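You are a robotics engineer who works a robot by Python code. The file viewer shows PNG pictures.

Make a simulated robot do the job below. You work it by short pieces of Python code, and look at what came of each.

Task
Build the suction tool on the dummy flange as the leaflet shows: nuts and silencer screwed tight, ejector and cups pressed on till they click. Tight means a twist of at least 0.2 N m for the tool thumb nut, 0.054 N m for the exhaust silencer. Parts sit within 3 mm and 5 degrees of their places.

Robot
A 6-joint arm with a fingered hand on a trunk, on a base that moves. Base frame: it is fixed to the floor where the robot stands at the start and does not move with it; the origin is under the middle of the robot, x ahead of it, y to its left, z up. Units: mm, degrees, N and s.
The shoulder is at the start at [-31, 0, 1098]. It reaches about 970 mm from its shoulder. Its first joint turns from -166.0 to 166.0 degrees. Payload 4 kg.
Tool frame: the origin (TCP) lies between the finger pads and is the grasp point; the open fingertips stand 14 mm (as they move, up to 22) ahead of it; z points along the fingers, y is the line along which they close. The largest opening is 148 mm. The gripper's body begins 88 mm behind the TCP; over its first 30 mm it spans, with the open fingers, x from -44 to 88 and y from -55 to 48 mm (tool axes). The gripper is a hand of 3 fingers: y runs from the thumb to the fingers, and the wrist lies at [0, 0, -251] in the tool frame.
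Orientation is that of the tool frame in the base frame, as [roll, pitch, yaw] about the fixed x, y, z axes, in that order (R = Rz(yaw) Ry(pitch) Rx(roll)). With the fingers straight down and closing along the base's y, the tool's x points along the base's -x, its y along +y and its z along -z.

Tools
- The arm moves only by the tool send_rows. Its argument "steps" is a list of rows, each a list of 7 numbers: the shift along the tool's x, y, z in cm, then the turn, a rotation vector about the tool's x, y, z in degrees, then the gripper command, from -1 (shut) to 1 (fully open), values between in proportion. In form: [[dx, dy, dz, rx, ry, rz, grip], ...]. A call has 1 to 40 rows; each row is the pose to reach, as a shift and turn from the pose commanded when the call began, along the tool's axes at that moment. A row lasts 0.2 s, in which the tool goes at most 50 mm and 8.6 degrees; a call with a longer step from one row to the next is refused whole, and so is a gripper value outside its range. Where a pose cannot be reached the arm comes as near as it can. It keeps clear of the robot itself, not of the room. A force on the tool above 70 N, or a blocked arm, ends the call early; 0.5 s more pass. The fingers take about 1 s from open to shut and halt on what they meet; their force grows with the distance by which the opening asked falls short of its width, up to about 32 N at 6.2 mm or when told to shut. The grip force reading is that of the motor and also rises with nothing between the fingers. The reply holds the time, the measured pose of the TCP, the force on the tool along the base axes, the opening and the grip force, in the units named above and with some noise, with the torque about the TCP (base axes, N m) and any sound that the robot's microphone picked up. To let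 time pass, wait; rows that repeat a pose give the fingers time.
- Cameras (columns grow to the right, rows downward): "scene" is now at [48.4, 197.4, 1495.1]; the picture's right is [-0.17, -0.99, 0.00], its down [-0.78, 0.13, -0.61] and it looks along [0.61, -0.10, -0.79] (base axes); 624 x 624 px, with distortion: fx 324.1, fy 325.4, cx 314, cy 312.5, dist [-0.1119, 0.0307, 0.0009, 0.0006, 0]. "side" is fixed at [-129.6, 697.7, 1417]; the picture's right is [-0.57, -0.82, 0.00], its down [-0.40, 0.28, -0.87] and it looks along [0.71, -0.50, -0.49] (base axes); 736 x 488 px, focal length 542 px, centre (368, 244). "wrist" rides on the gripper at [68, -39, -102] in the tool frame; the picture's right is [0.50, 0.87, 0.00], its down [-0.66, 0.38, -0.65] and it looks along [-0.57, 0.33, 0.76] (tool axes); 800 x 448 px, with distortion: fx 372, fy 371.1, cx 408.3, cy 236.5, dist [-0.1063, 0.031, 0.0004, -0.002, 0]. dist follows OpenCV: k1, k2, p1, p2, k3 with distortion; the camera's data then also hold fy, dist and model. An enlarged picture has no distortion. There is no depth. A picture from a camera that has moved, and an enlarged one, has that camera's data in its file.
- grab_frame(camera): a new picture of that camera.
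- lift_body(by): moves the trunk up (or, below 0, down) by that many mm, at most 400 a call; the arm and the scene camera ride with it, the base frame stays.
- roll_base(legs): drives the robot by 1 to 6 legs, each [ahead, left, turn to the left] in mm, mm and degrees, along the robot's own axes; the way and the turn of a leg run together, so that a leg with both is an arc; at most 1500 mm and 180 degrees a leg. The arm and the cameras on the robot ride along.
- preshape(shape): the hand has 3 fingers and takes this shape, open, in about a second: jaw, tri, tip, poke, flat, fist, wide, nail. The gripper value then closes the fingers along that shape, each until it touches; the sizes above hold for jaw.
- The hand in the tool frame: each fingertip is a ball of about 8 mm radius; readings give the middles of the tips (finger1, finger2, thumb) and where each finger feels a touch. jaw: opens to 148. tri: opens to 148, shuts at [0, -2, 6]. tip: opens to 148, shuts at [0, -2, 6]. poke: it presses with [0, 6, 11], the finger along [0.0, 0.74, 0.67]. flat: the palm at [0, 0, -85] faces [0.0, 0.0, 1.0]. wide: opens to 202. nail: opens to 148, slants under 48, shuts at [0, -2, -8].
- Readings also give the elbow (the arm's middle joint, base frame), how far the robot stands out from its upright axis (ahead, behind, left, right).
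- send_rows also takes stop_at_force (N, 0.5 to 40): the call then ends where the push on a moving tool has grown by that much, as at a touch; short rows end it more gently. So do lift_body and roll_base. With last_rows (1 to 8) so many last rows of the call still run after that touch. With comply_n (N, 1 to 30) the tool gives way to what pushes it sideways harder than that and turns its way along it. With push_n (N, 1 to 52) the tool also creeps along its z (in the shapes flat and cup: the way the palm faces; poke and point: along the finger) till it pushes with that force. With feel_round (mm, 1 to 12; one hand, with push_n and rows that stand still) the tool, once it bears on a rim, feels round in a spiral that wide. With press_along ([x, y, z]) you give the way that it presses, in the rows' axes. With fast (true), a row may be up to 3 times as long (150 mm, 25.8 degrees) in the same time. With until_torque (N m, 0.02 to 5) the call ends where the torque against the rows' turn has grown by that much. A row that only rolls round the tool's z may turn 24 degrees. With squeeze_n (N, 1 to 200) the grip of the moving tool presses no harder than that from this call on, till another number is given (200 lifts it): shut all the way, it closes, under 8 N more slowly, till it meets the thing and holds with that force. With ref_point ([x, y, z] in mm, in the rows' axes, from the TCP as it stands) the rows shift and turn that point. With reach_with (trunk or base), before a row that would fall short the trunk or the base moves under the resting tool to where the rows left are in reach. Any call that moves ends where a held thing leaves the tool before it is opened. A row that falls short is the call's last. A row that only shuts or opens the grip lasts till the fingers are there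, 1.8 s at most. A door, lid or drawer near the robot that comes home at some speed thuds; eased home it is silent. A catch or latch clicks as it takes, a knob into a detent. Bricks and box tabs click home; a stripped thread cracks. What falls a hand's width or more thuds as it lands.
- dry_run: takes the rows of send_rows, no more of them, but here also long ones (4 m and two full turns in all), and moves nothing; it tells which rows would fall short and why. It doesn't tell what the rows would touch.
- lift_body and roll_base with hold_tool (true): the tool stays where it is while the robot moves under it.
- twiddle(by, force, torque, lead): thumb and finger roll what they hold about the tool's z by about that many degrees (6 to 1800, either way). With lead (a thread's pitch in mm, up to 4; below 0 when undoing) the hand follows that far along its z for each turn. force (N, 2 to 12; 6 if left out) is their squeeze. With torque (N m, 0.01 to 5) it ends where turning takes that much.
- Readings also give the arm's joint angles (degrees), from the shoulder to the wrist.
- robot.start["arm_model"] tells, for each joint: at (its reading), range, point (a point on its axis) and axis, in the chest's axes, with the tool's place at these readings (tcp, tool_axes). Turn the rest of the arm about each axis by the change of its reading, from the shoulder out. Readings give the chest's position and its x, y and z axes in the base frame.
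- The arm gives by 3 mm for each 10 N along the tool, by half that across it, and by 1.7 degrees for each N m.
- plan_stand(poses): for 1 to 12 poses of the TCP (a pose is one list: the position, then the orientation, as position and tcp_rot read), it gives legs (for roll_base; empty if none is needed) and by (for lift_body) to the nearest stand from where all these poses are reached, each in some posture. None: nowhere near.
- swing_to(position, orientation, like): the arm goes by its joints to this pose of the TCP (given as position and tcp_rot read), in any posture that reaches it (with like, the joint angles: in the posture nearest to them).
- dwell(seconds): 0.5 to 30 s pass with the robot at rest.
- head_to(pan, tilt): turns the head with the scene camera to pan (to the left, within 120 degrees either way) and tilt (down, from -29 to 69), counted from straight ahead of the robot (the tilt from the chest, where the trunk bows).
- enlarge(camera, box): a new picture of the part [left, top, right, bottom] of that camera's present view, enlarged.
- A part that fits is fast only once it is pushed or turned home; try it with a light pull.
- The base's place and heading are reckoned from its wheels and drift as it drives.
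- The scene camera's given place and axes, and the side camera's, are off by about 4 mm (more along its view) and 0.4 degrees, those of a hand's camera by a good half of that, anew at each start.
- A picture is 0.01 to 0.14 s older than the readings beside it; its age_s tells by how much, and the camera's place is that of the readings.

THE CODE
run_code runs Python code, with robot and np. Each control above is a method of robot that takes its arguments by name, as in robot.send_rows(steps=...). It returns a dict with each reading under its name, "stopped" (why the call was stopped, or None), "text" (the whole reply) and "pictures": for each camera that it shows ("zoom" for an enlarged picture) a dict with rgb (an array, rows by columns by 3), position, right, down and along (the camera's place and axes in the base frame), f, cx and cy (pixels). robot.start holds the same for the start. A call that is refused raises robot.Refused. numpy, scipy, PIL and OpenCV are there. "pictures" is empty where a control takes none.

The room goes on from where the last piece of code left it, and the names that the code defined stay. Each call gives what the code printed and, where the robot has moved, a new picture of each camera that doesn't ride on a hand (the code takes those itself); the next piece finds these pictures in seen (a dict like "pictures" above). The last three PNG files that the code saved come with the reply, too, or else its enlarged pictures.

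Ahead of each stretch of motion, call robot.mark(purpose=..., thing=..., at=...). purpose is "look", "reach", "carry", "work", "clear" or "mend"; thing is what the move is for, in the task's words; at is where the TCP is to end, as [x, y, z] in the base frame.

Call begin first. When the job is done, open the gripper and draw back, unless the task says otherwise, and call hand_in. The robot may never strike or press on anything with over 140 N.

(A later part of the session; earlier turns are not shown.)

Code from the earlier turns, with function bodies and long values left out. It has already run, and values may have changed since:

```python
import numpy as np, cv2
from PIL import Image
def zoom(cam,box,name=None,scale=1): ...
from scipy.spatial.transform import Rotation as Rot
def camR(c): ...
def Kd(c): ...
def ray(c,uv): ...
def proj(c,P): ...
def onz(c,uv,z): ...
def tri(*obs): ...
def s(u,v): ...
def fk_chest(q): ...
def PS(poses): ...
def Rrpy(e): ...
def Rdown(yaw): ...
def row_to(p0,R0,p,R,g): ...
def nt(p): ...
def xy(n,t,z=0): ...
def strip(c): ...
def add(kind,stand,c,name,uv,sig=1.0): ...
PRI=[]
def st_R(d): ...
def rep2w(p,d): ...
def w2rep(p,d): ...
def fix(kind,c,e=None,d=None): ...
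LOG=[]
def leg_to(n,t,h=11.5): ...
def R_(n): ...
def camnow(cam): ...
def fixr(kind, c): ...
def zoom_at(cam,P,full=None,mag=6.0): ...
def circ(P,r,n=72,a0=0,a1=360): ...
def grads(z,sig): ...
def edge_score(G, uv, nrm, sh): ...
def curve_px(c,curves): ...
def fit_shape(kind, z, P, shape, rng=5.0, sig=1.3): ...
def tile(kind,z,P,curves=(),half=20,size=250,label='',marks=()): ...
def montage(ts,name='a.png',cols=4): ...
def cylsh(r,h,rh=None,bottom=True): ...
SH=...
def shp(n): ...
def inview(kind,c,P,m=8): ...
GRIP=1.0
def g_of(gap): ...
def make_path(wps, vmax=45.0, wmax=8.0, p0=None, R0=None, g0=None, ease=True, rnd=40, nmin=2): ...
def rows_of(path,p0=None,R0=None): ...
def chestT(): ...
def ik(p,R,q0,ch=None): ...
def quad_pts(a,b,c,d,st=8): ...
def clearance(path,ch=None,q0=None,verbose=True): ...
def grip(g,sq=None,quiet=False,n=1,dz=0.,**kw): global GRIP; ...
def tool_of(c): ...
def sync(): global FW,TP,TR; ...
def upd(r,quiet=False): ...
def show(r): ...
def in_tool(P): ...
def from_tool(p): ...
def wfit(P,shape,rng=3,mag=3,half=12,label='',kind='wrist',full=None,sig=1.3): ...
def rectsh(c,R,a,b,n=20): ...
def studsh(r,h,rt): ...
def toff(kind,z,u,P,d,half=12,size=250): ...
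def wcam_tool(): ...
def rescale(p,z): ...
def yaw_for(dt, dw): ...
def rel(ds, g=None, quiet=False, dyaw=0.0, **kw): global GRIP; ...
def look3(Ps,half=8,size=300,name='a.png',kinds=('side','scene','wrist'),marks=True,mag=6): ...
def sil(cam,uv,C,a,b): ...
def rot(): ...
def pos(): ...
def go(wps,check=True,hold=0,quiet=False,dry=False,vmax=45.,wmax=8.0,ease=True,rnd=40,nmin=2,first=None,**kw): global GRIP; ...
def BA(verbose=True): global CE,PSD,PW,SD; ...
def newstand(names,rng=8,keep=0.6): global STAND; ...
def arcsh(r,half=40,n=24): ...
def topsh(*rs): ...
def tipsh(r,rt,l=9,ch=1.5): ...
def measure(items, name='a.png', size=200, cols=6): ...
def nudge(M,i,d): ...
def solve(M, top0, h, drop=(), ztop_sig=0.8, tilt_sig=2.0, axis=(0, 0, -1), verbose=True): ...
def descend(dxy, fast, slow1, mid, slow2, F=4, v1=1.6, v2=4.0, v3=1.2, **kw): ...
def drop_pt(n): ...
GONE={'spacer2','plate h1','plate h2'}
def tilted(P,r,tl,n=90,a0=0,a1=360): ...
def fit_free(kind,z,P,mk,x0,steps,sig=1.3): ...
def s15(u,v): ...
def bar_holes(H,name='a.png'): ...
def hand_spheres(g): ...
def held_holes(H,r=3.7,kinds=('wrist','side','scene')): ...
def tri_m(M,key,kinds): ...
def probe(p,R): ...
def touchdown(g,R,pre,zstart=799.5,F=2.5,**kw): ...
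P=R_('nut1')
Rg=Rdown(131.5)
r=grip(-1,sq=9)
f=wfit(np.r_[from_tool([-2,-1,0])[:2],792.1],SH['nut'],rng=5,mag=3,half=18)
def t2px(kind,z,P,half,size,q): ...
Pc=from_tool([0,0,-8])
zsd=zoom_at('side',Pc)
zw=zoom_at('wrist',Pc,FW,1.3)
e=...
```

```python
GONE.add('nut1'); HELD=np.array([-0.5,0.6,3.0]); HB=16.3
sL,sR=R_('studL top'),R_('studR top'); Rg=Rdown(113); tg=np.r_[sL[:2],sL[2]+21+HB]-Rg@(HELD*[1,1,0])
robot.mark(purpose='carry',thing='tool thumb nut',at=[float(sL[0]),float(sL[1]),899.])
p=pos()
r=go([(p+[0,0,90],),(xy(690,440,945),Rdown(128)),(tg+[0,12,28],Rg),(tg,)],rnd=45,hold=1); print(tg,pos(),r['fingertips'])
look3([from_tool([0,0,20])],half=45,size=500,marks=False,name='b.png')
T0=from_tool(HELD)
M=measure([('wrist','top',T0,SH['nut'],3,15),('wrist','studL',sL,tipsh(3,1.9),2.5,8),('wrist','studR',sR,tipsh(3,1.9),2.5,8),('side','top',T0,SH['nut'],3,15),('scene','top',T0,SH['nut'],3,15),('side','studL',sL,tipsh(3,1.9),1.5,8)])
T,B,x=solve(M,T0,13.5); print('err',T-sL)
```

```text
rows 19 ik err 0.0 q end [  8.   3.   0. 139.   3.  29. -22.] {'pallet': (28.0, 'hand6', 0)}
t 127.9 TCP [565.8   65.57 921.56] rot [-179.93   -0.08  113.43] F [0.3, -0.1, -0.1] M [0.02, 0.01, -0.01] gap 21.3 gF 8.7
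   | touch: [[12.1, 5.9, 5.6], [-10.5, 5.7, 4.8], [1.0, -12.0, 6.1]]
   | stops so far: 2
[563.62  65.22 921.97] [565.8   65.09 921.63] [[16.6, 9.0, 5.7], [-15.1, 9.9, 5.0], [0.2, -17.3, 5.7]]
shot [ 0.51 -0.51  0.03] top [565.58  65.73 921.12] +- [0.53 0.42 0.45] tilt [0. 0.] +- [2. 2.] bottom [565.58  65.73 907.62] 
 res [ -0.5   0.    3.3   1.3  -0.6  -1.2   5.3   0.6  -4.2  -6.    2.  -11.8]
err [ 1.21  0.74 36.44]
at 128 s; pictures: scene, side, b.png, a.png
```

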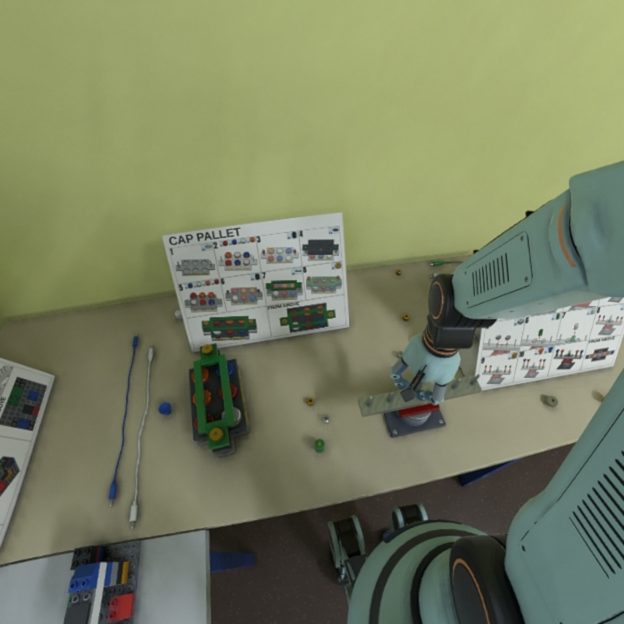

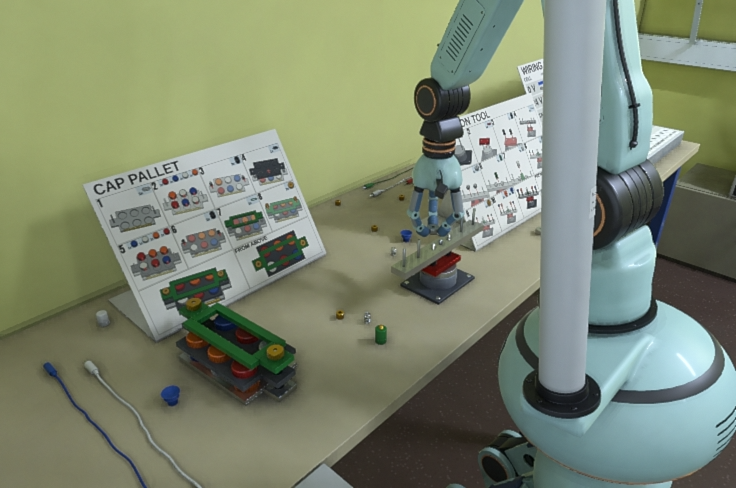

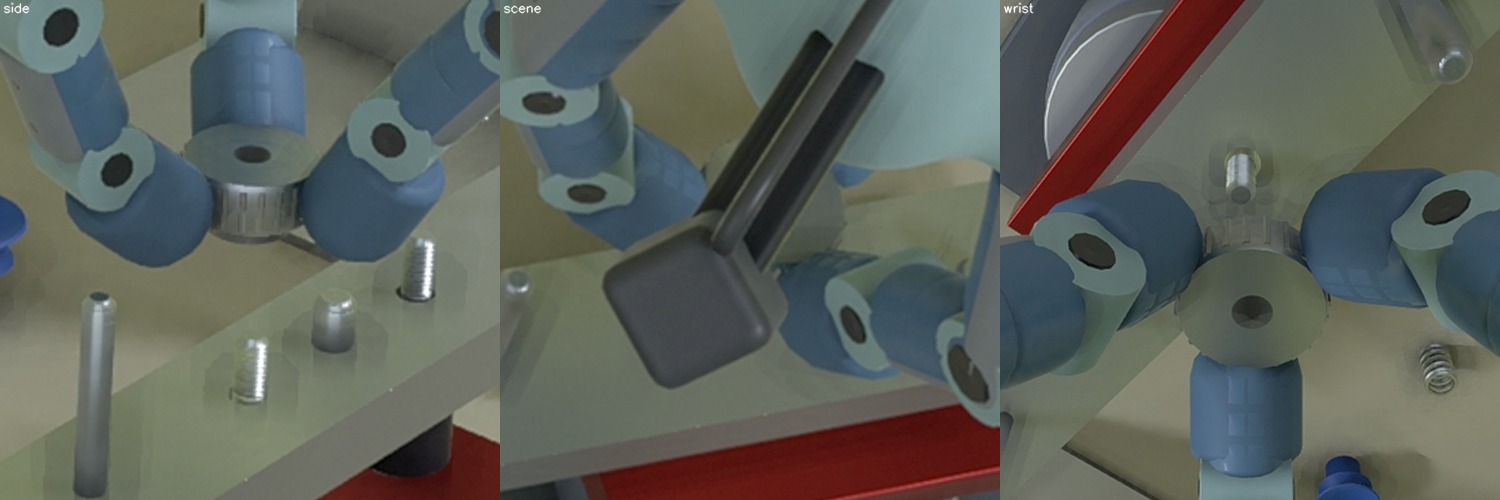

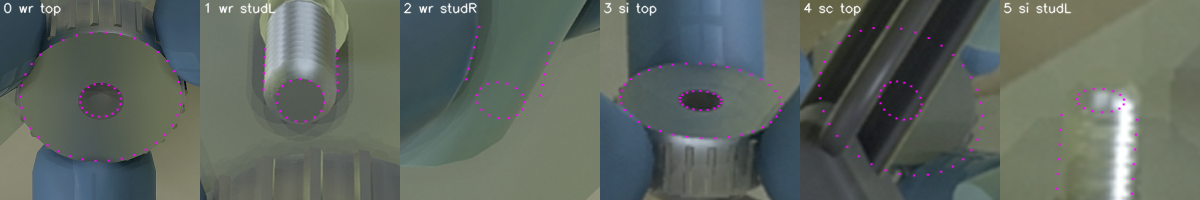

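```python
T,B,x=solve(M,T0,13.5,drop=(2,4,5)); e=T-sL; print('err',e)
gap=e[2]-13.5
r=descend(-e[:2],gap-3,gap+6,0,0,F=3,v1=1.0); print(r['fingertips'],pos())
look3([np.r_[sL[:2],885]],half=35,size=600,kinds=('side','wrist'),marks=False,name='b.png')
```

```text
shot [ 0.74 -0.01  0.6 ] top [566.5   65.91 920.8 ] +- [0.46 0.4  0.42] tilt [0. 0.] +- [2. 2.] bottom [566.5   65.91 907.3 ] 
 res [ 0.3  0.3 -0.2 -0.1  0.3  0.4]
err [ 2.13  0.92 36.12]
t 130.9 TCP [563.55  64.67 893.87] rot [-179.83   -0.01  113.51] F [0.1, -0.2, -0.9] M [-0.03, 0.01, -0.01] gap 21.3 gF 9.3
   | touch: [[12.2, 7.5, 4.7], [-10.7, 5.6, 5.1], [0.8, -10.8, 4.9]]
   | stops so far: 2
went down 26.9 of 0
[[16.2, 8.9, 6.2], [-15.1, 9.9, 5.0], [-0.6, -17.0, 4.4]] [563.27  64.14 894.74]
at 131 s; pictures: scene, side, b.png
```

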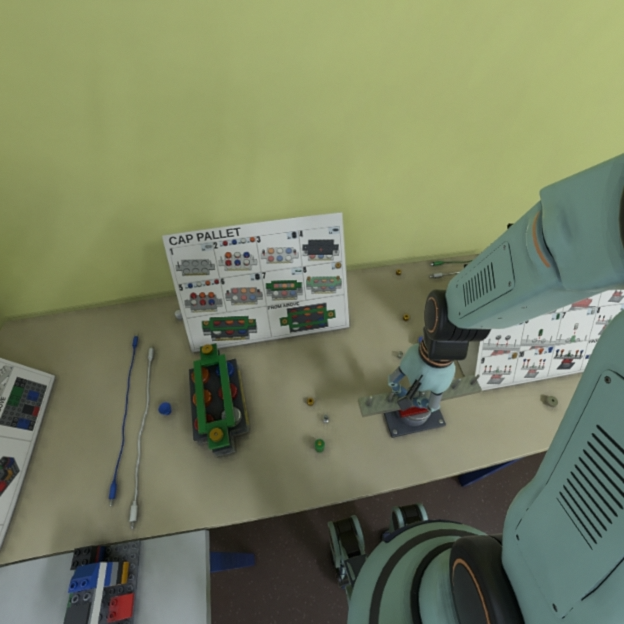

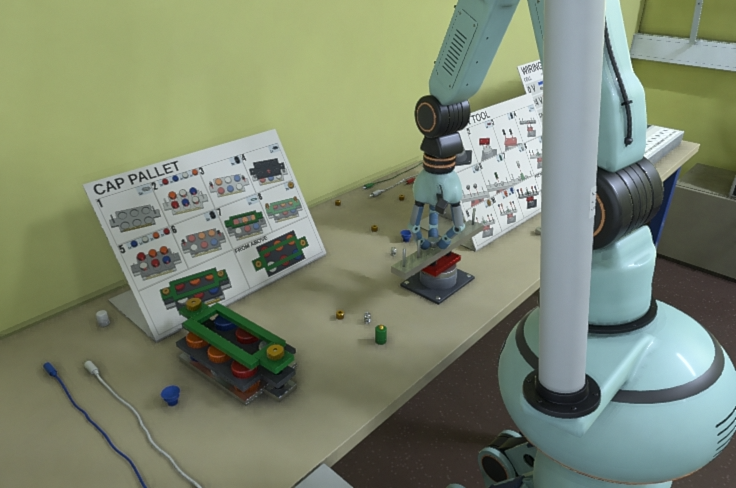

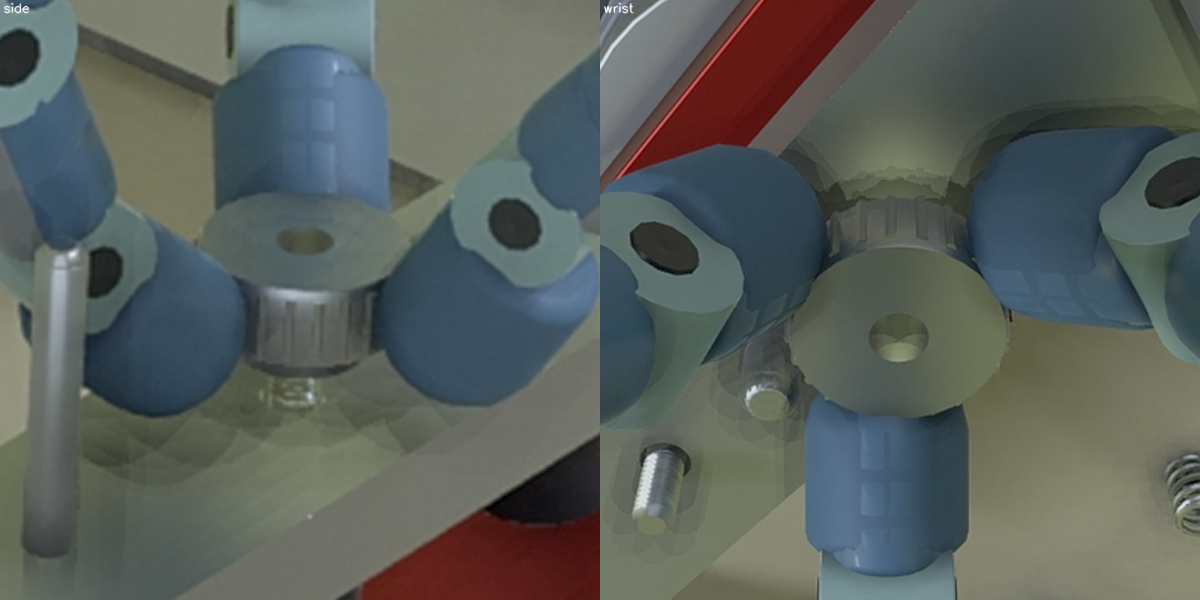

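```python
r=rel([[0,0,-z] for z in np.arange(0.8,8.1,0.8)],stop_at_force=2.5); print(pos(),r['fingertips'])
def nut_z(P0,name='a.png'):
    M=measure([('side','top',P0,SH['nut'],4,20)],name,size=400); c=fixr('side',M[0]['z']); o,v=ray(c,M[0]['u'])
    s_=((P0[:2]-o[:2])@v[:2])/(v[:2]@v[:2]); Q=o+v*s_; print('nut top z',Q[2].round(2),'lateral',(Q-P0)[:2],'sc',round(M[0]['sc'],2)); return Q[2]
nut_z(np.r_[sL[:2],pos()[2]-2])
```

```text
t 132.3 TCP [565.62  63.34 891.77] rot [-179.87    0.06  113.46] F [0.0, -0.4, 0.3] M [-0.01, 0.01, 0.01] gap 21.6 gF 8.6
   | touch: [[12.1, 6.7, 4.7], [-10.9, 6.0, 5.1], [1.5, -10.2, 5.3]]
   | stops so far: 2
   | stopped in row 5: the force on the tool changed by as much as was asked; the commanded pose now lies on the row's line, as far along as the tool got
[564.96  63.72 892.29] [[16.2, 8.9, 6.2], [-15.8, 8.1, 4.6], [-0.6, -17.0, 4.4]]
nut top z 890.23 lateral [-0.04 -0.04] sc 0.8
at 132 s; pictures: scene, side, a.png
```

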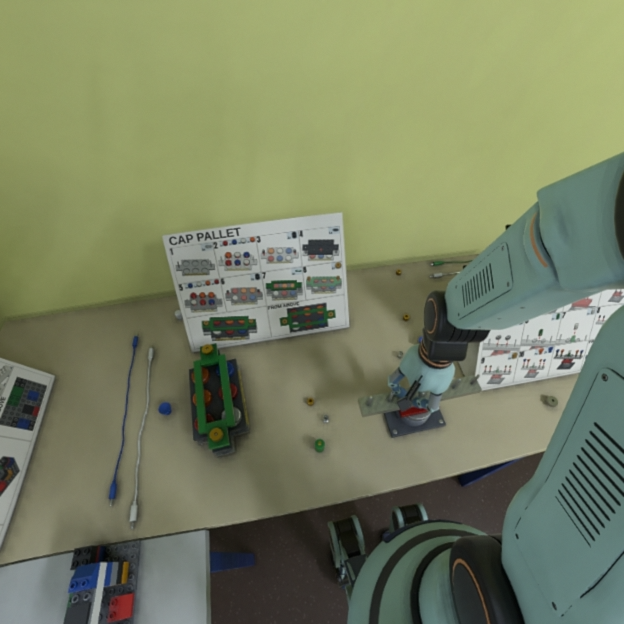

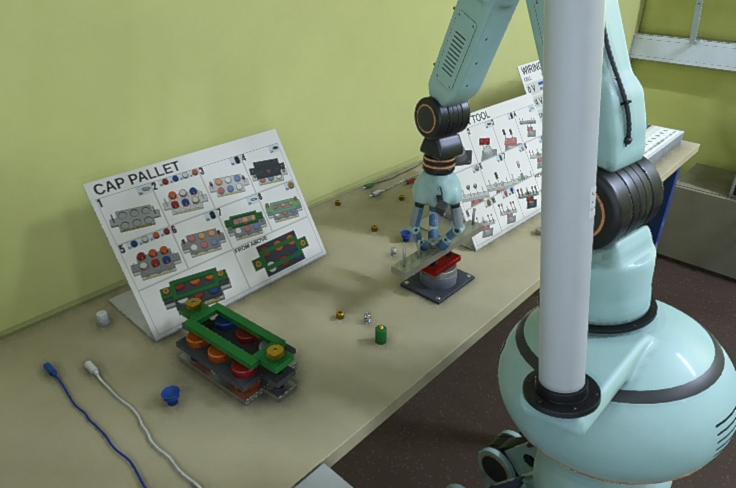

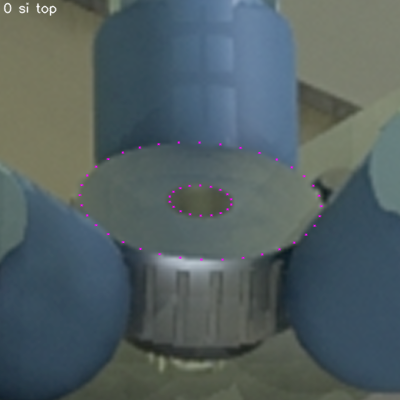

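```python
robot.mark(purpose='work',thing='tool thumb nut',at=[float(sL[0]),float(sL[1]),888.])
r=upd(robot.twiddle(by=360,force=6,torque=0.25,lead=1.0)); print(r['fingertips'],pos())
nut_z(np.r_[sL[:2],889])
look3([np.r_[sL[:2],885]],half=45,size=600,kinds=('side','wrist'),marks=False,name='b.png')
```

```text
t 162.0 TCP [565.72  65.75 895.69] rot [-179.62    0.04  113.25] F [-0.5, 0.1, -0.2] M [0.0, 0.01, -0.04] gap 32.0 gF 0.1
   | mean force: [0.09, -0.16, 0.04]
   | stops so far: 2
   | fingers rolled: 360.0
   | strokes: 4
[[20.1, 12.0, 5.7], [-19.7, 11.6, 5.9], [0.1, -23.3, 5.5]] [565.46  65.62 897.2 ]
nut top z 889.1 lateral [-0.12 -0.13] sc 0.84
at 162 s; pictures: scene, side, a.png, b.png
```

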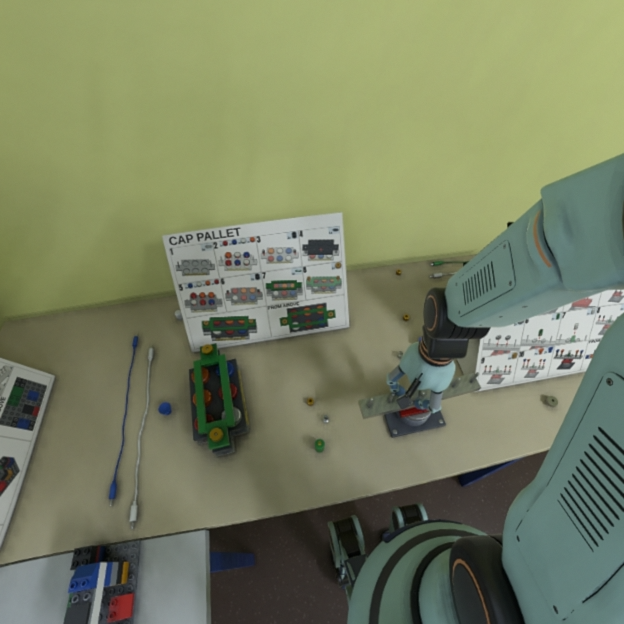

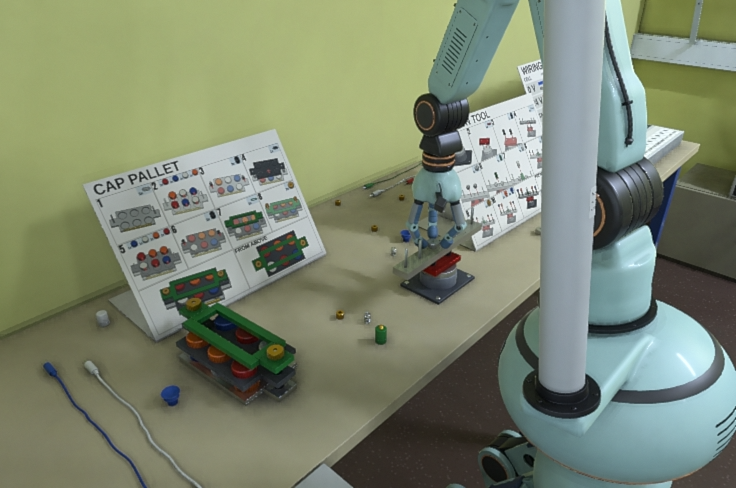

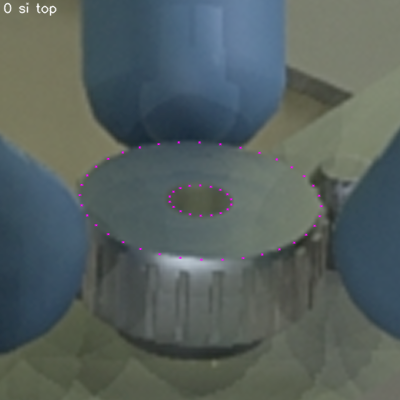

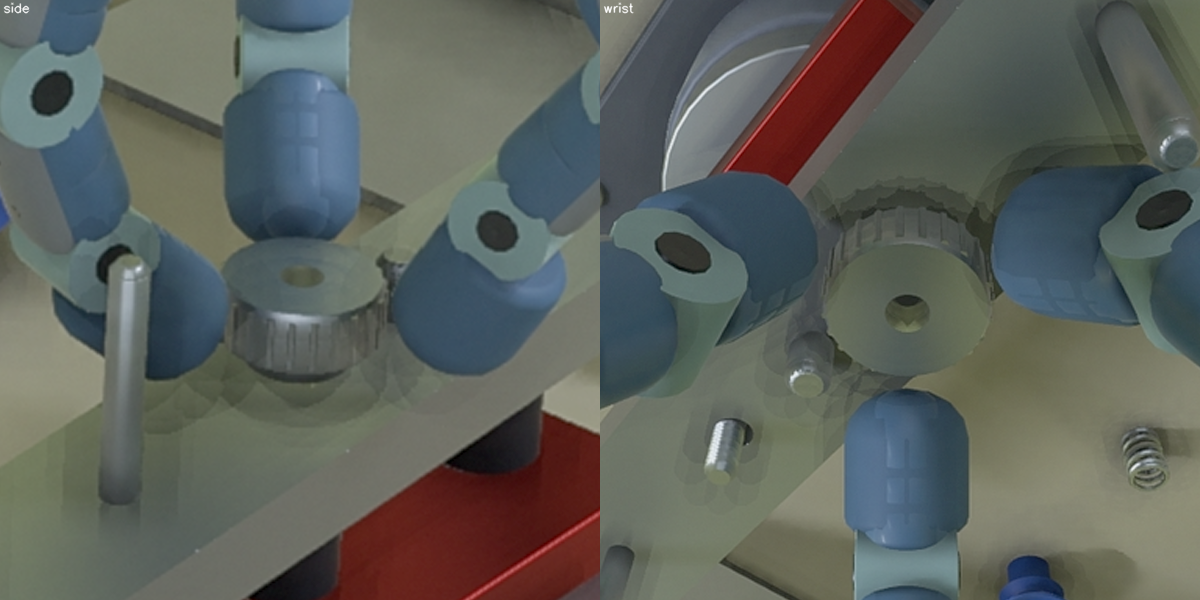

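```python
f=wfit(np.r_[sL[:2],889.1-(pos()-TP)[2]],SH['nut'],rng=4,mag=3,half=18); q=in_tool(f['P']); print('nut in tool',q,'by readings',sL-pos())
e=(TR@[q[0],q[1],0])*0.6+0.4*np.r_[(sL-pos())[:2],0]; print(e)
def roll_rows(d,a0,a1,g,step=22.):
    n=max(1,int(np.ceil(abs(a1-a0)/step))); t=rot().T@np.array(d,float)/10
    return [[*map(float,t),0,0,float(a),float(g)] for a in np.linspace(a0,a1,n+1)[1:]]
def one(d,a,g): return [[*map(float,rot().T@np.array(d,float)/10),0,0,float(a),float(g)]]
def send(rows,quiet=False,**kw):
    global GRIP
    assert len(rows)<=40,len(rows)
    r=robot.send_rows(steps=rows,**kw); GRIP=rows[-1][6]; return upd(r,quiet)
print([l for l in LOG[-1].split('\n') if l.startswith('joint')])
gs=g_of(3); up=np.r_[e[:2],911-pos()[2]]
rows=one(up,0,g_of(32))+one(up,0,gs)+roll_rows(up,0,-135,gs)+one(up-[0,0,3],-135,gs)
r=send(rows); print(r['fingertips'],pos(),r['joint angles'])
look3([np.r_[sL[:2],892]],half=45,size=500,marks=False,name='b.png')
```

```text
nut in tool [-0.15 -0.28  8.1 ] by readings [ -1.1   -0.63 -12.52]
[-0.56 -0.4   0.  ]
['joint angles: [8.1, 7.3, 0.0, 139.4, 2.7, 24.9, -22.3]']
t 165.7 TCP [564.09  64.15 908.53] rot [ 179.34   -0.11 -111.75] F [0.1, -0.1, -0.7] M [0.0, -0.02, -0.02] gap 5.7 gF 8.9
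   | stops so far: 2
[[6.2, 3.2, 4.5], [-6.5, 3.2, 3.6], [-0.2, -7.8, 3.1]] [564.05  64.82 908.92] [8.3, 5.6, 0.0, 139.1, 2.9, 27.2, -157.6]
at 166 s; pictures: scene, side, b.png
```

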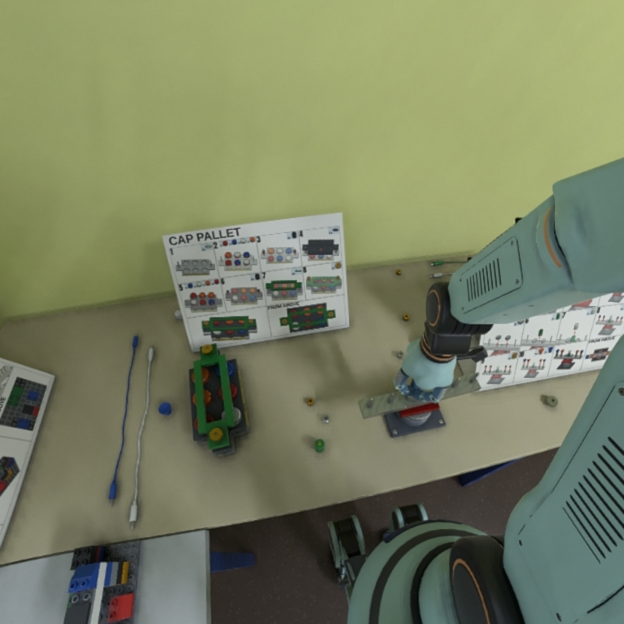

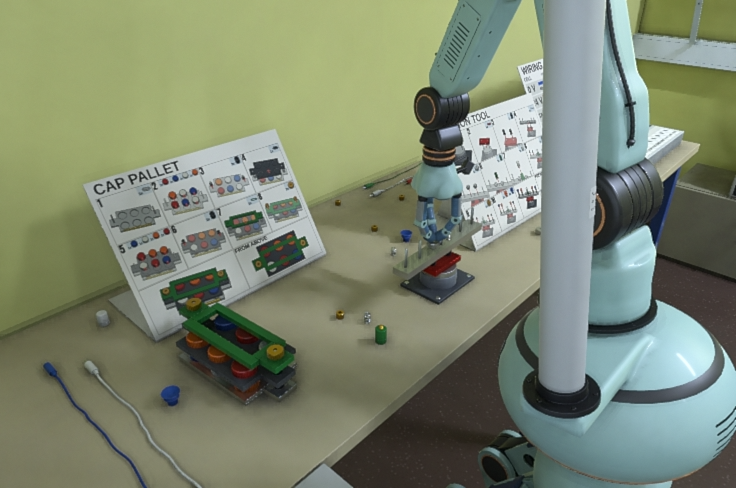

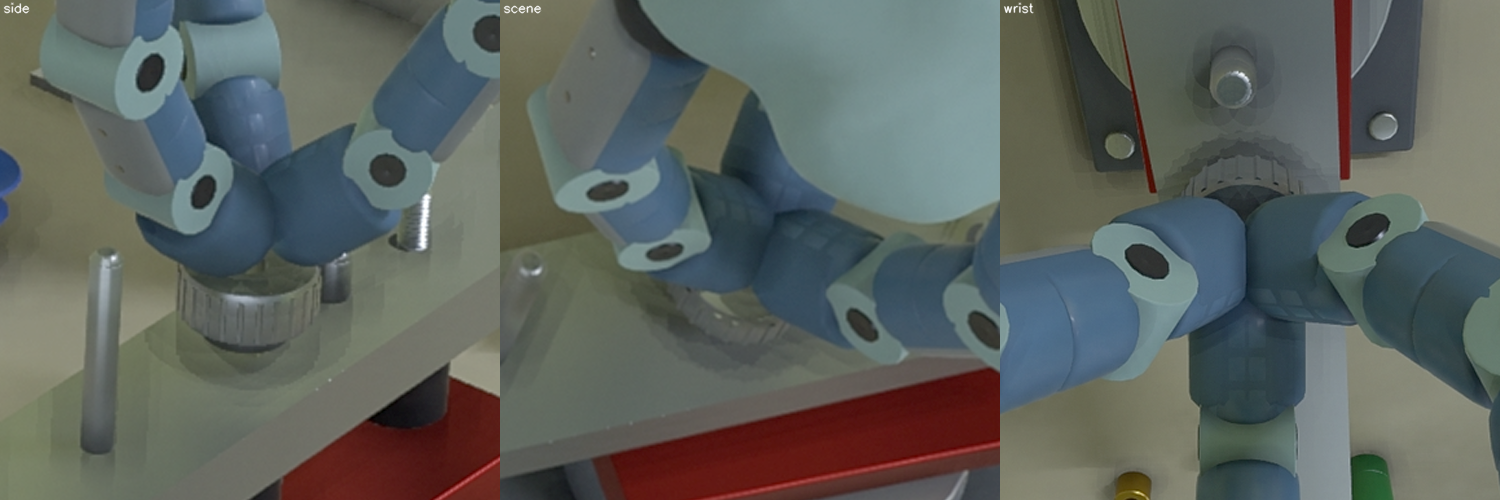

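```python
d=[0,0,-4]
r=send(one(d,0,gs)*3+roll_rows(d,0,315,gs),push_n=5,until_torque=0.1); print(r['fingertips'],pos(),r['joint angles'])
nut_z(np.r_[sL[:2],888.2])
look3([np.r_[sL[:2],890]],half=45,size=500,marks=False,name='b.png')
```

```text
t 169.9 TCP [564.05  64.61 903.2 ] rot [179.34   0.28 -66.93] F [-1.2, 0.5, 3.6] M [0.03, -0.06, -0.02] gap 6.1 gF 9.2
   | stops so far: 2
[[6.2, 3.2, 4.5], [-6.5, 3.2, 3.6], [-0.2, -7.8, 3.1]] [563.47  64.25 903.85] [8.1, 6.4, 0.0, 139.2, 2.6, 26.3, 158.0]
nut top z 887.29 lateral [-1.28 -1.4 ] sc 0.55
at 170 s; pictures: scene, side, a.png, b.png
```

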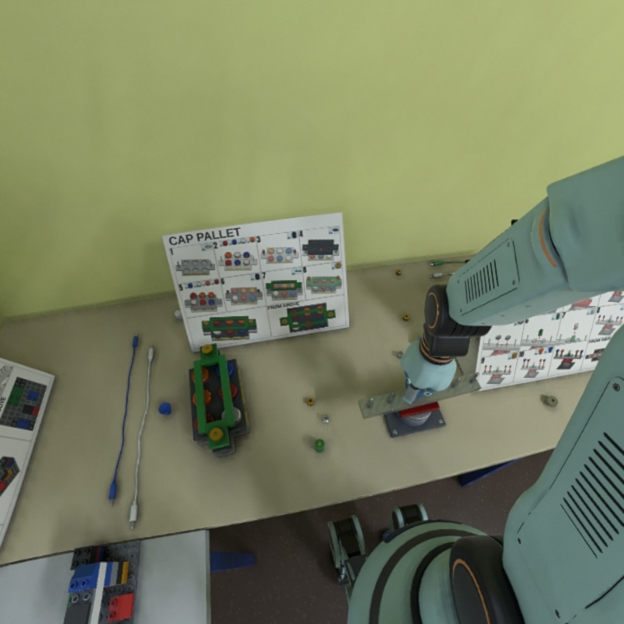

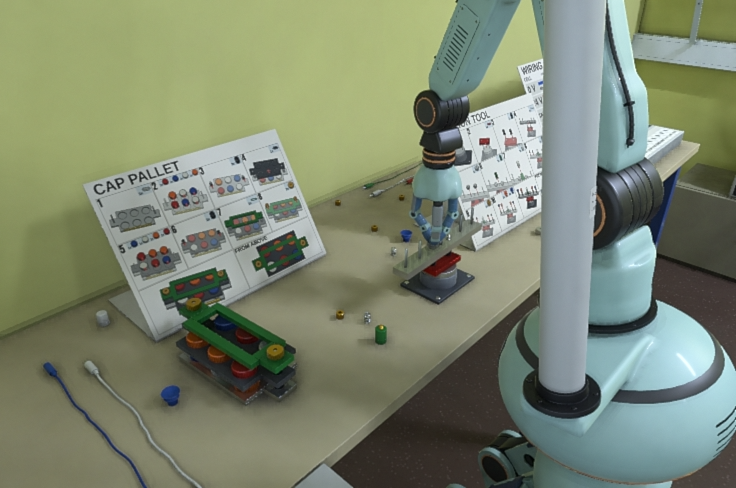

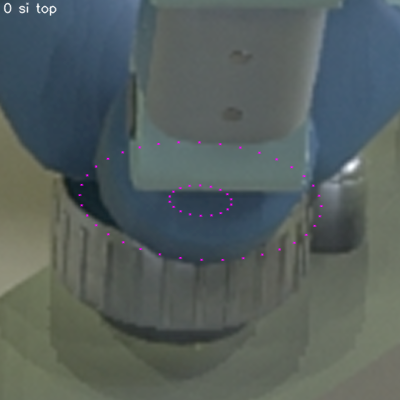

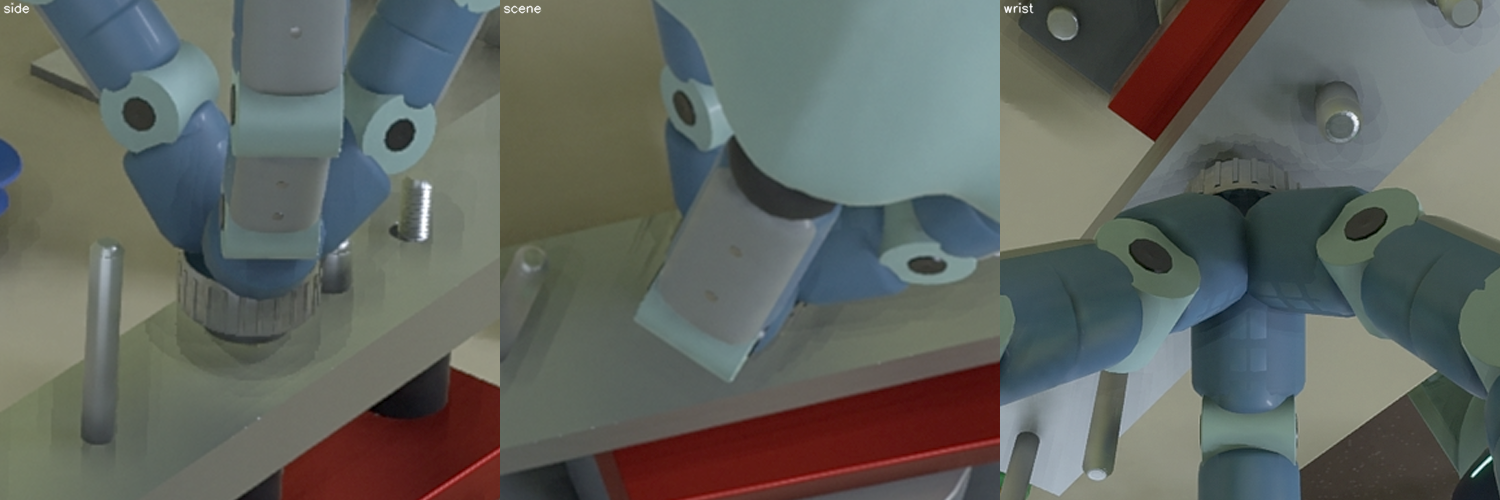

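```python
def nut_tile(xy_,name='a.png'):
    z=zoom_at('side',np.r_[xy_,885]); P=np.r_[xy_,889.1]; im=tile('side',z,P,[],half=20,size=800)
    c=fixr('side',z); k=800/40; mmpx=((P-c['position'])@camR(c)[2])/c['f']; u0=proj(c,P); d=c['position']-P; a=np.degrees(np.arctan2(d[1],d[0]))
    for zz in range(872,880):
        q=(proj(c,circ(np.r_[xy_,zz],12.6,2,a,a+1)[0])-u0)*mmpx*k+400
        cv2.line(im,(int(q[0])-8,int(q[1])),(int(q[0])+8,int(q[1])),(255,0,255),1); cv2.putText(im,str(zz),(int(q[0])+12,int(q[1])+4),0,.4,(255,255,0),1)
    Image.fromarray(im[300:]).save(name)
nut_tile(sL[:2])
```

```text
at 170 s; pictures: a.png
```

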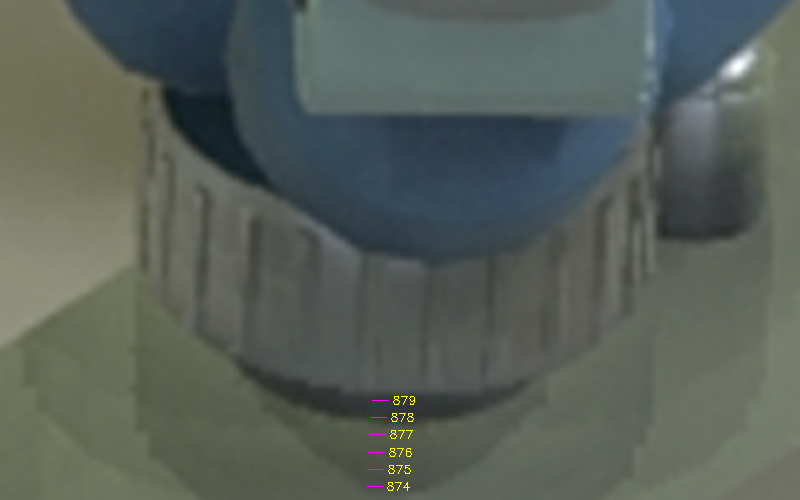

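```python
gs=g_of(9)
def spin(F,ang=315,back=315,lift=4.,g=gs,tq=0.15):
    if back:
        d=[0,0,lift]; send(one(d,0,g)+roll_rows(d,0,-back,g,23.5),quiet=True)
    d=[0,0,-lift+0.5]
    r=send(one(d,0,g)*3+roll_rows(d,0,ang,g,23.5),push_n=F,until_torque=tq); print(r['fingertips'],pos(),r['joint angles']); return r
r=spin(14)
nut_tile(sL[:2])
```

```text
t 177.3 TCP [562.84  63.09 904.14] rot [179.57   0.46 -66.6 ] F [-1.0, -2.7, 11.9] M [0.08, 0.11, 0.03] gap 9.3 gF 0.0
   | touch: [[9.4, 3.0, 13.9], [-9.1, 5.2, 14.2], [-1.2, -14.4, 14.1]]
   | stops so far: 2
[[9.6, 6.1, 5.9], [-11.1, 5.8, 5.0], [-0.2, -12.8, 6.1]] [562.97  63.59 904.32] [8.5, 6.3, 0.0, 139.3, 3.3, 26.2, 156.6]
at 177 s; pictures: scene, side, a.png
```

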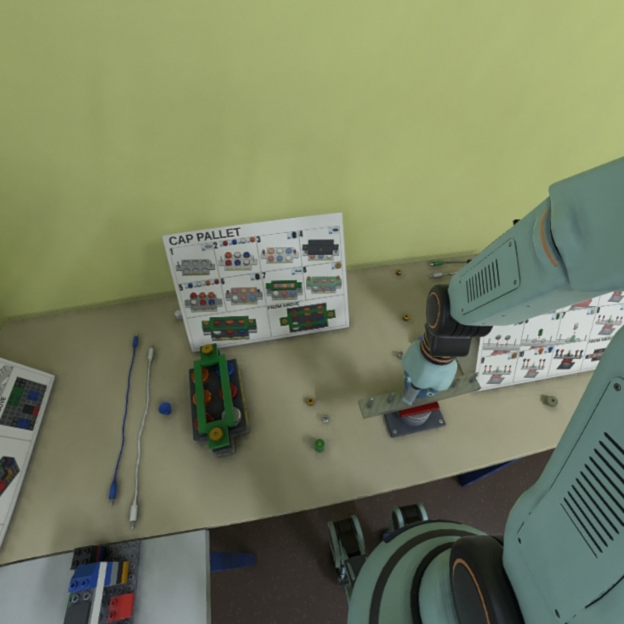

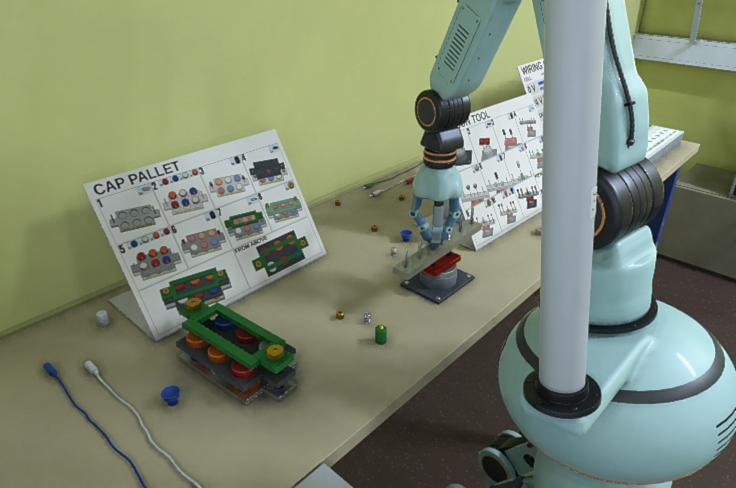

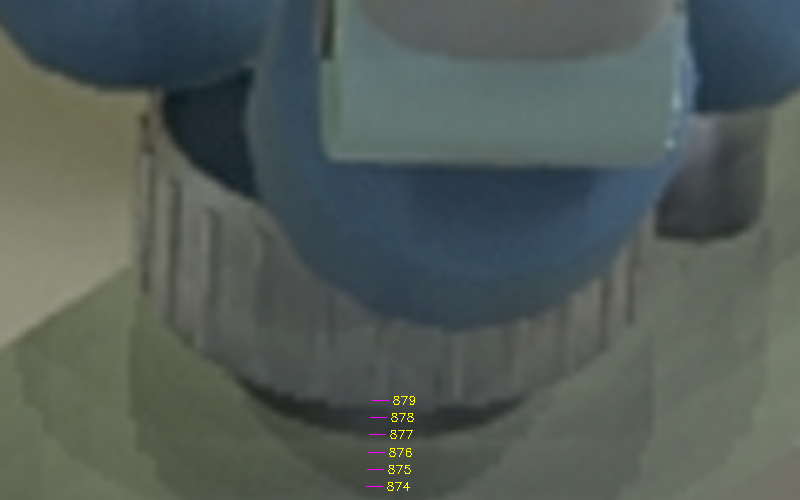

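```python
def bar_pose(name='a.png',kinds=('side','scene'),ks=(115,72,-72,-115)):
    sL,sR=R_('studL top'),R_('studR top'); fc=(sL+sR)/2; u=(sL-sR)/np.linalg.norm(sL-sR); w=np.array([u[1],-u[0],0])
    def pinsh(P,c):
        d=np.array(c['position'])-P; a=np.degrees(np.arctan2(d[1],d[0])); cs=[circ(P,3,14,a-80,a+80)]
        for sg in(-1,1):
            e=np.radians(a+sg*90); cs.append(np.array([P+[3*np.cos(e),3*np.sin(e),t] for t in np.linspace(1,35,24)]))
        cs.append(circ(P+[0,0,38.6],1.8,14)); return cs
    M=measure([(kd,k,np.r_[fc[:2],872]+u*k,pinsh,3.5,30) for kd in kinds for k in ks],name,size=250,cols=4)
    for m in M:
        d=m['Q']-m['P']; print(m['kind'],m['key'],'along %.2f across(+wall) %.2f'%(d@u,d@w),round(m['sc'],2))
    return M
M=bar_pose()
```

```text
side 115 along 0.79 across(+wall) -3.68 0.78
side 72 along -0.13 across(+wall) -2.24 0.71
side -72 along -0.53 across(+wall) 3.04 0.81
side -115 along -1.80 across(+wall) 4.57 1.22
scene 115 along 1.14 across(+wall) -4.12 0.52
scene 72 along 0.02 across(+wall) -2.38 0.62
scene -72 along 0.14 across(+wall) 2.46 0.49
scene -115 along -0.97 across(+wall) 4.11 0.78
at 177 s; pictures: a.png
```

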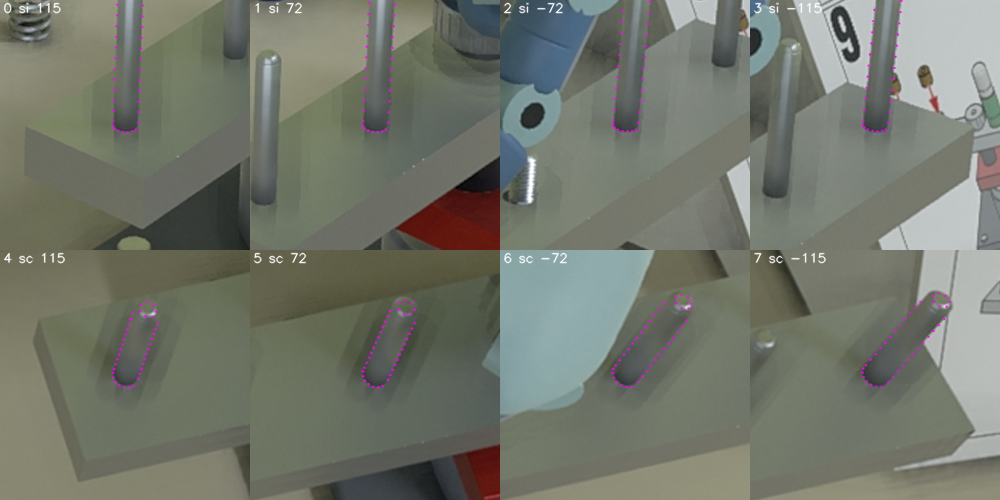

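```python
u_=(sL-sR)/np.linalg.norm(sL-sR); w_=np.array([u_[1],-u_[0],0]); fc=(sL+sR)/2
def yaw_now(): return np.degrees(np.arctan2(rot()[1,0],rot()[0,0]))
def level_rv():  # small turn (tool axes) that makes the tool upright
    R=rot(); return np.degrees(Rot.from_matrix(R.T@Rdown(yaw_now())).as_rotvec())
def yaw_rows(pts,total,gs_,lev=True):
    # pts: base-frame positions (one per row, None = a pure roll row); the roll 'total' is spread over them
    p0=pos(); R0=rot(); Rl=Rdown(yaw_now()) if lev else R0
    wt=np.array([23.3 if p is None else 7.6 for p in pts]); assert abs(total)<=wt.sum()+1e-6,(total,wt.sum())
    an=np.cumsum(wt)/wt.sum()*total; rows=[]; last=p0
    for p,a,g in zip(pts,an,gs_):
        last=last if p is None else np.array(p,float)
        rv=Rot.from_matrix(R0.T@Rl@Rot.from_euler('z',a,degrees=True).as_matrix()).as_rotvec(); th=np.degrees(np.linalg.norm(rv))
        if th>1e-6:
            ax=rv/np.linalg.norm(rv); best=min((th+360*k for k in(-1,0,1)),key=lambda t:abs(t*ax[2]-a)); rv=ax*best
        rows.append([*map(float,R0.T@(last-p0)/10),*map(float,rv),float(g)])
    return rows
robot.mark(purpose='mend',thing='suction bar',at=[float(v) for v in np.r_[(fc+u_*116)[:2],908]])
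pin=fc+u_*116-w_*3.9; p=pos(); a=np.r_[p[:2],932]; b=np.r_[pin[:2],932]; go22=g_of(22)
rows=one([0,0,8],0,GRIP)+roll_rows([0,0,8],0,-262,GRIP,23.9)
r=send(rows,quiet=True)
r=go([(a,),(b,Rdown(252),go22),(np.r_[pin[:2],907],)],rnd=15,vmax=30); print(r['joint angles'],pos(),pin)
look3([np.r_[pin[:2],905]],half=35,size=400,kinds=('side','wrist'),marks=False,name='b.png')
```

```text
rows 11 ik err 0.0 q end [  -9.    5.    0.  140.   -3.   26. -139.] {}
t 182.7 TCP [542.46 153.25 904.02] rot [ 179.64   -0.03 -108.37] F [0.0, -0.1, -0.4] M [0.01, -0.02, 0.0] gap 20.5 gF 0.0
   | stops so far: 2
[-9.0, 5.7, 0.0, 139.9, -3.0, 26.0, -138.6] [541.98 153.32 904.36] [541.09 151.99 884.68]
at 183 s; pictures: scene, side, b.png
```

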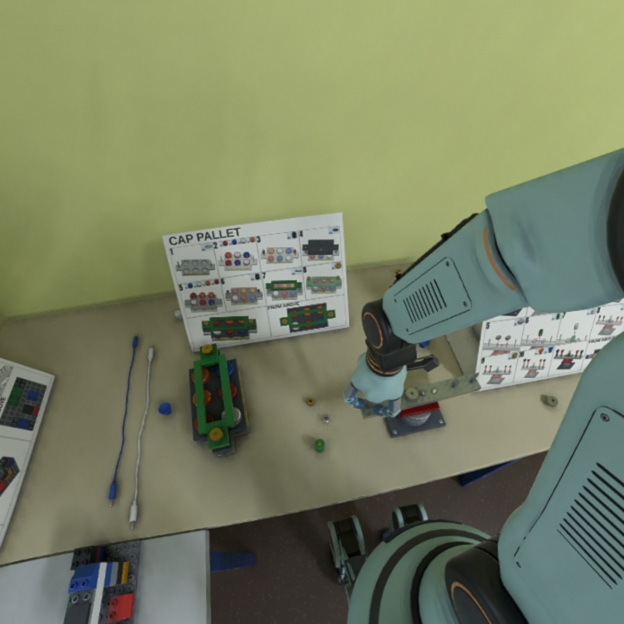

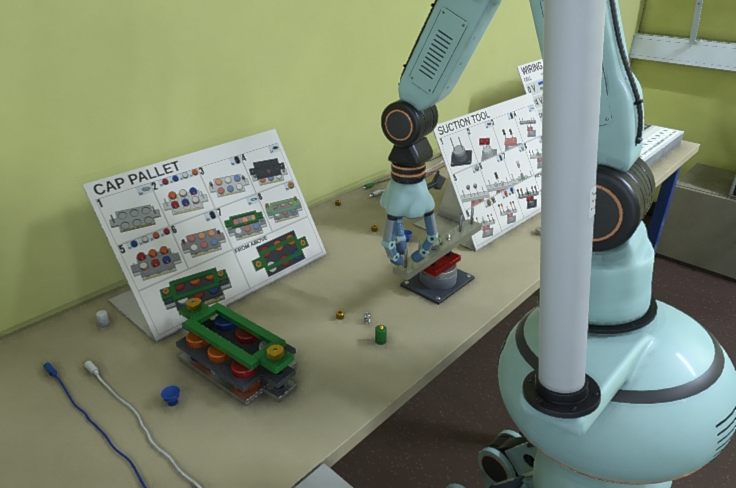

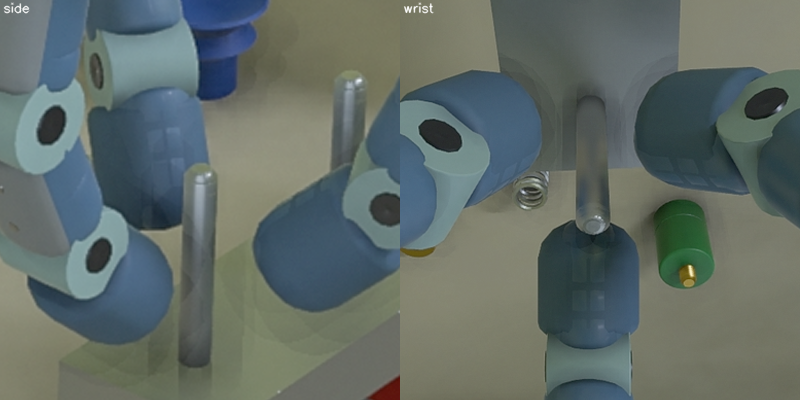

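```python
d=w_*3.9
r=send(one([0,0,0],0,-1)+one(d*.4,0,-1)+one(d*.8,0,-1)+one(d,0,-1),squeeze_n=6); print(r['fingertips'])
M=bar_pose()
```

```text
t 184.3 TCP [544.67 153.97 904.8 ] rot [ 179.77    0.03 -108.33] F [-0.1, -0.3, 0.0] M [0.0, 0.0, -0.01] gap 0.0 gF 4.8
   | touch: [[4.3, 3.4, 5.4], [-1.9, 2.9, 6.5], [0.7, -0.6, 5.7]]
   | stops so far: 2
[[8.7, 4.5, 6.2], [-8.2, 5.1, 5.6], [0.2, -7.1, 4.9]]
side 115 along 1.35 across(+wall) -0.45 0.69
side 72 along 2.12 across(+wall) 1.11 0.49
side -72 along 0.50 across(+wall) 1.73 0.84
side -115 along -1.10 across(+wall) 2.56 1.27
scene 115 along 3.52 across(+wall) -3.44 0.44
scene 72 along 0.39 across(+wall) -2.83 0.28
scene -72 along 0.84 across(+wall) 1.53 0.53
scene -115 along -0.29 across(+wall) 2.20 0.8
at 184 s; pictures: scene, side, a.png
```

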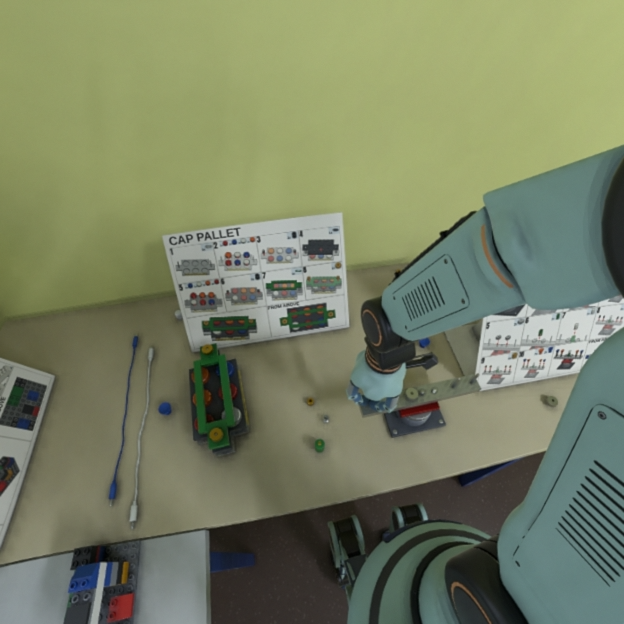

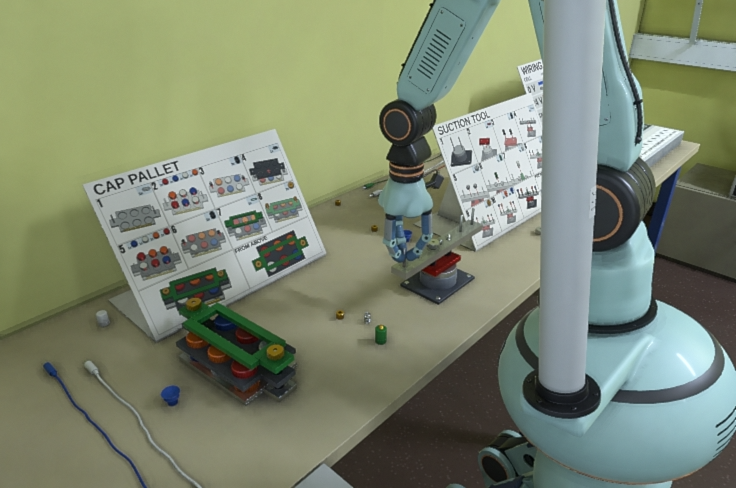

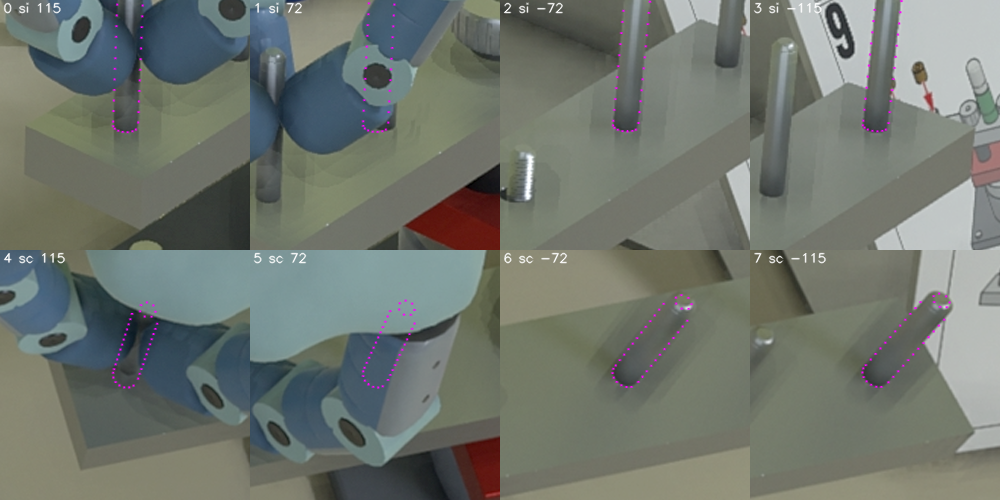

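```python
d=w_*1.4
r=send(one(d,0,-1)*2+one(d,0,g_of(18)),quiet=True)
robot.mark(purpose='work',thing='tool thumb nut',at=[float(sL[0]),float(sL[1]),903.])
p=pos()
r=go([(np.r_[p[:2],934],),(np.r_[sL[:2],934],Rdown(250),gs),(np.r_[sL[:2],908],)],rnd=12,vmax=30); print(r['joint angles'],pos(),sL)
M=bar_pose(kinds=('side',))
def center_on_nut(P,ztop):
    f=wfit(np.r_[P[:2],ztop-9.5],arcsh(12.7,45),rng=3,mag=3,half=18); q=in_tool(f['P']); print('nut by hand camera',(f['P']-TP)[:2],round(f['sc'],2),'by readings',(P-pos())[:2]); return f
f=center_on_nut(sL,888.15); montage([f['tile']],'b.png')
```

```text
rows 7 ik err 0.0 q end [   8.    5.    0.  139.    3.   27. -159.] {}
t 187.6 TCP [564.65  64.11 908.12] rot [-179.89    0.16 -109.99] F [0.2, -0.4, 0.1] M [-0.01, -0.02, -0.03] gap 8.5 gF 0.0
   | stops so far: 2
[8.3, 5.4, 0.0, 139.5, 2.6, 26.2, -159.1] [564.93  63.91 908.06] [564.37  64.99 884.67]
side 115 along 1.50 across(+wall) 0.41 0.8
side 72 along 0.65 across(+wall) 0.46 0.78
side -72 along 0.48 across(+wall) 1.49 0.76
side -115 along -1.18 across(+wall) 2.01 1.29
nut by hand camera [0.24 2.8 ] 0.71 by readings [-0.56  1.08]
at 188 s; pictures: scene, side, a.png, b.png
```

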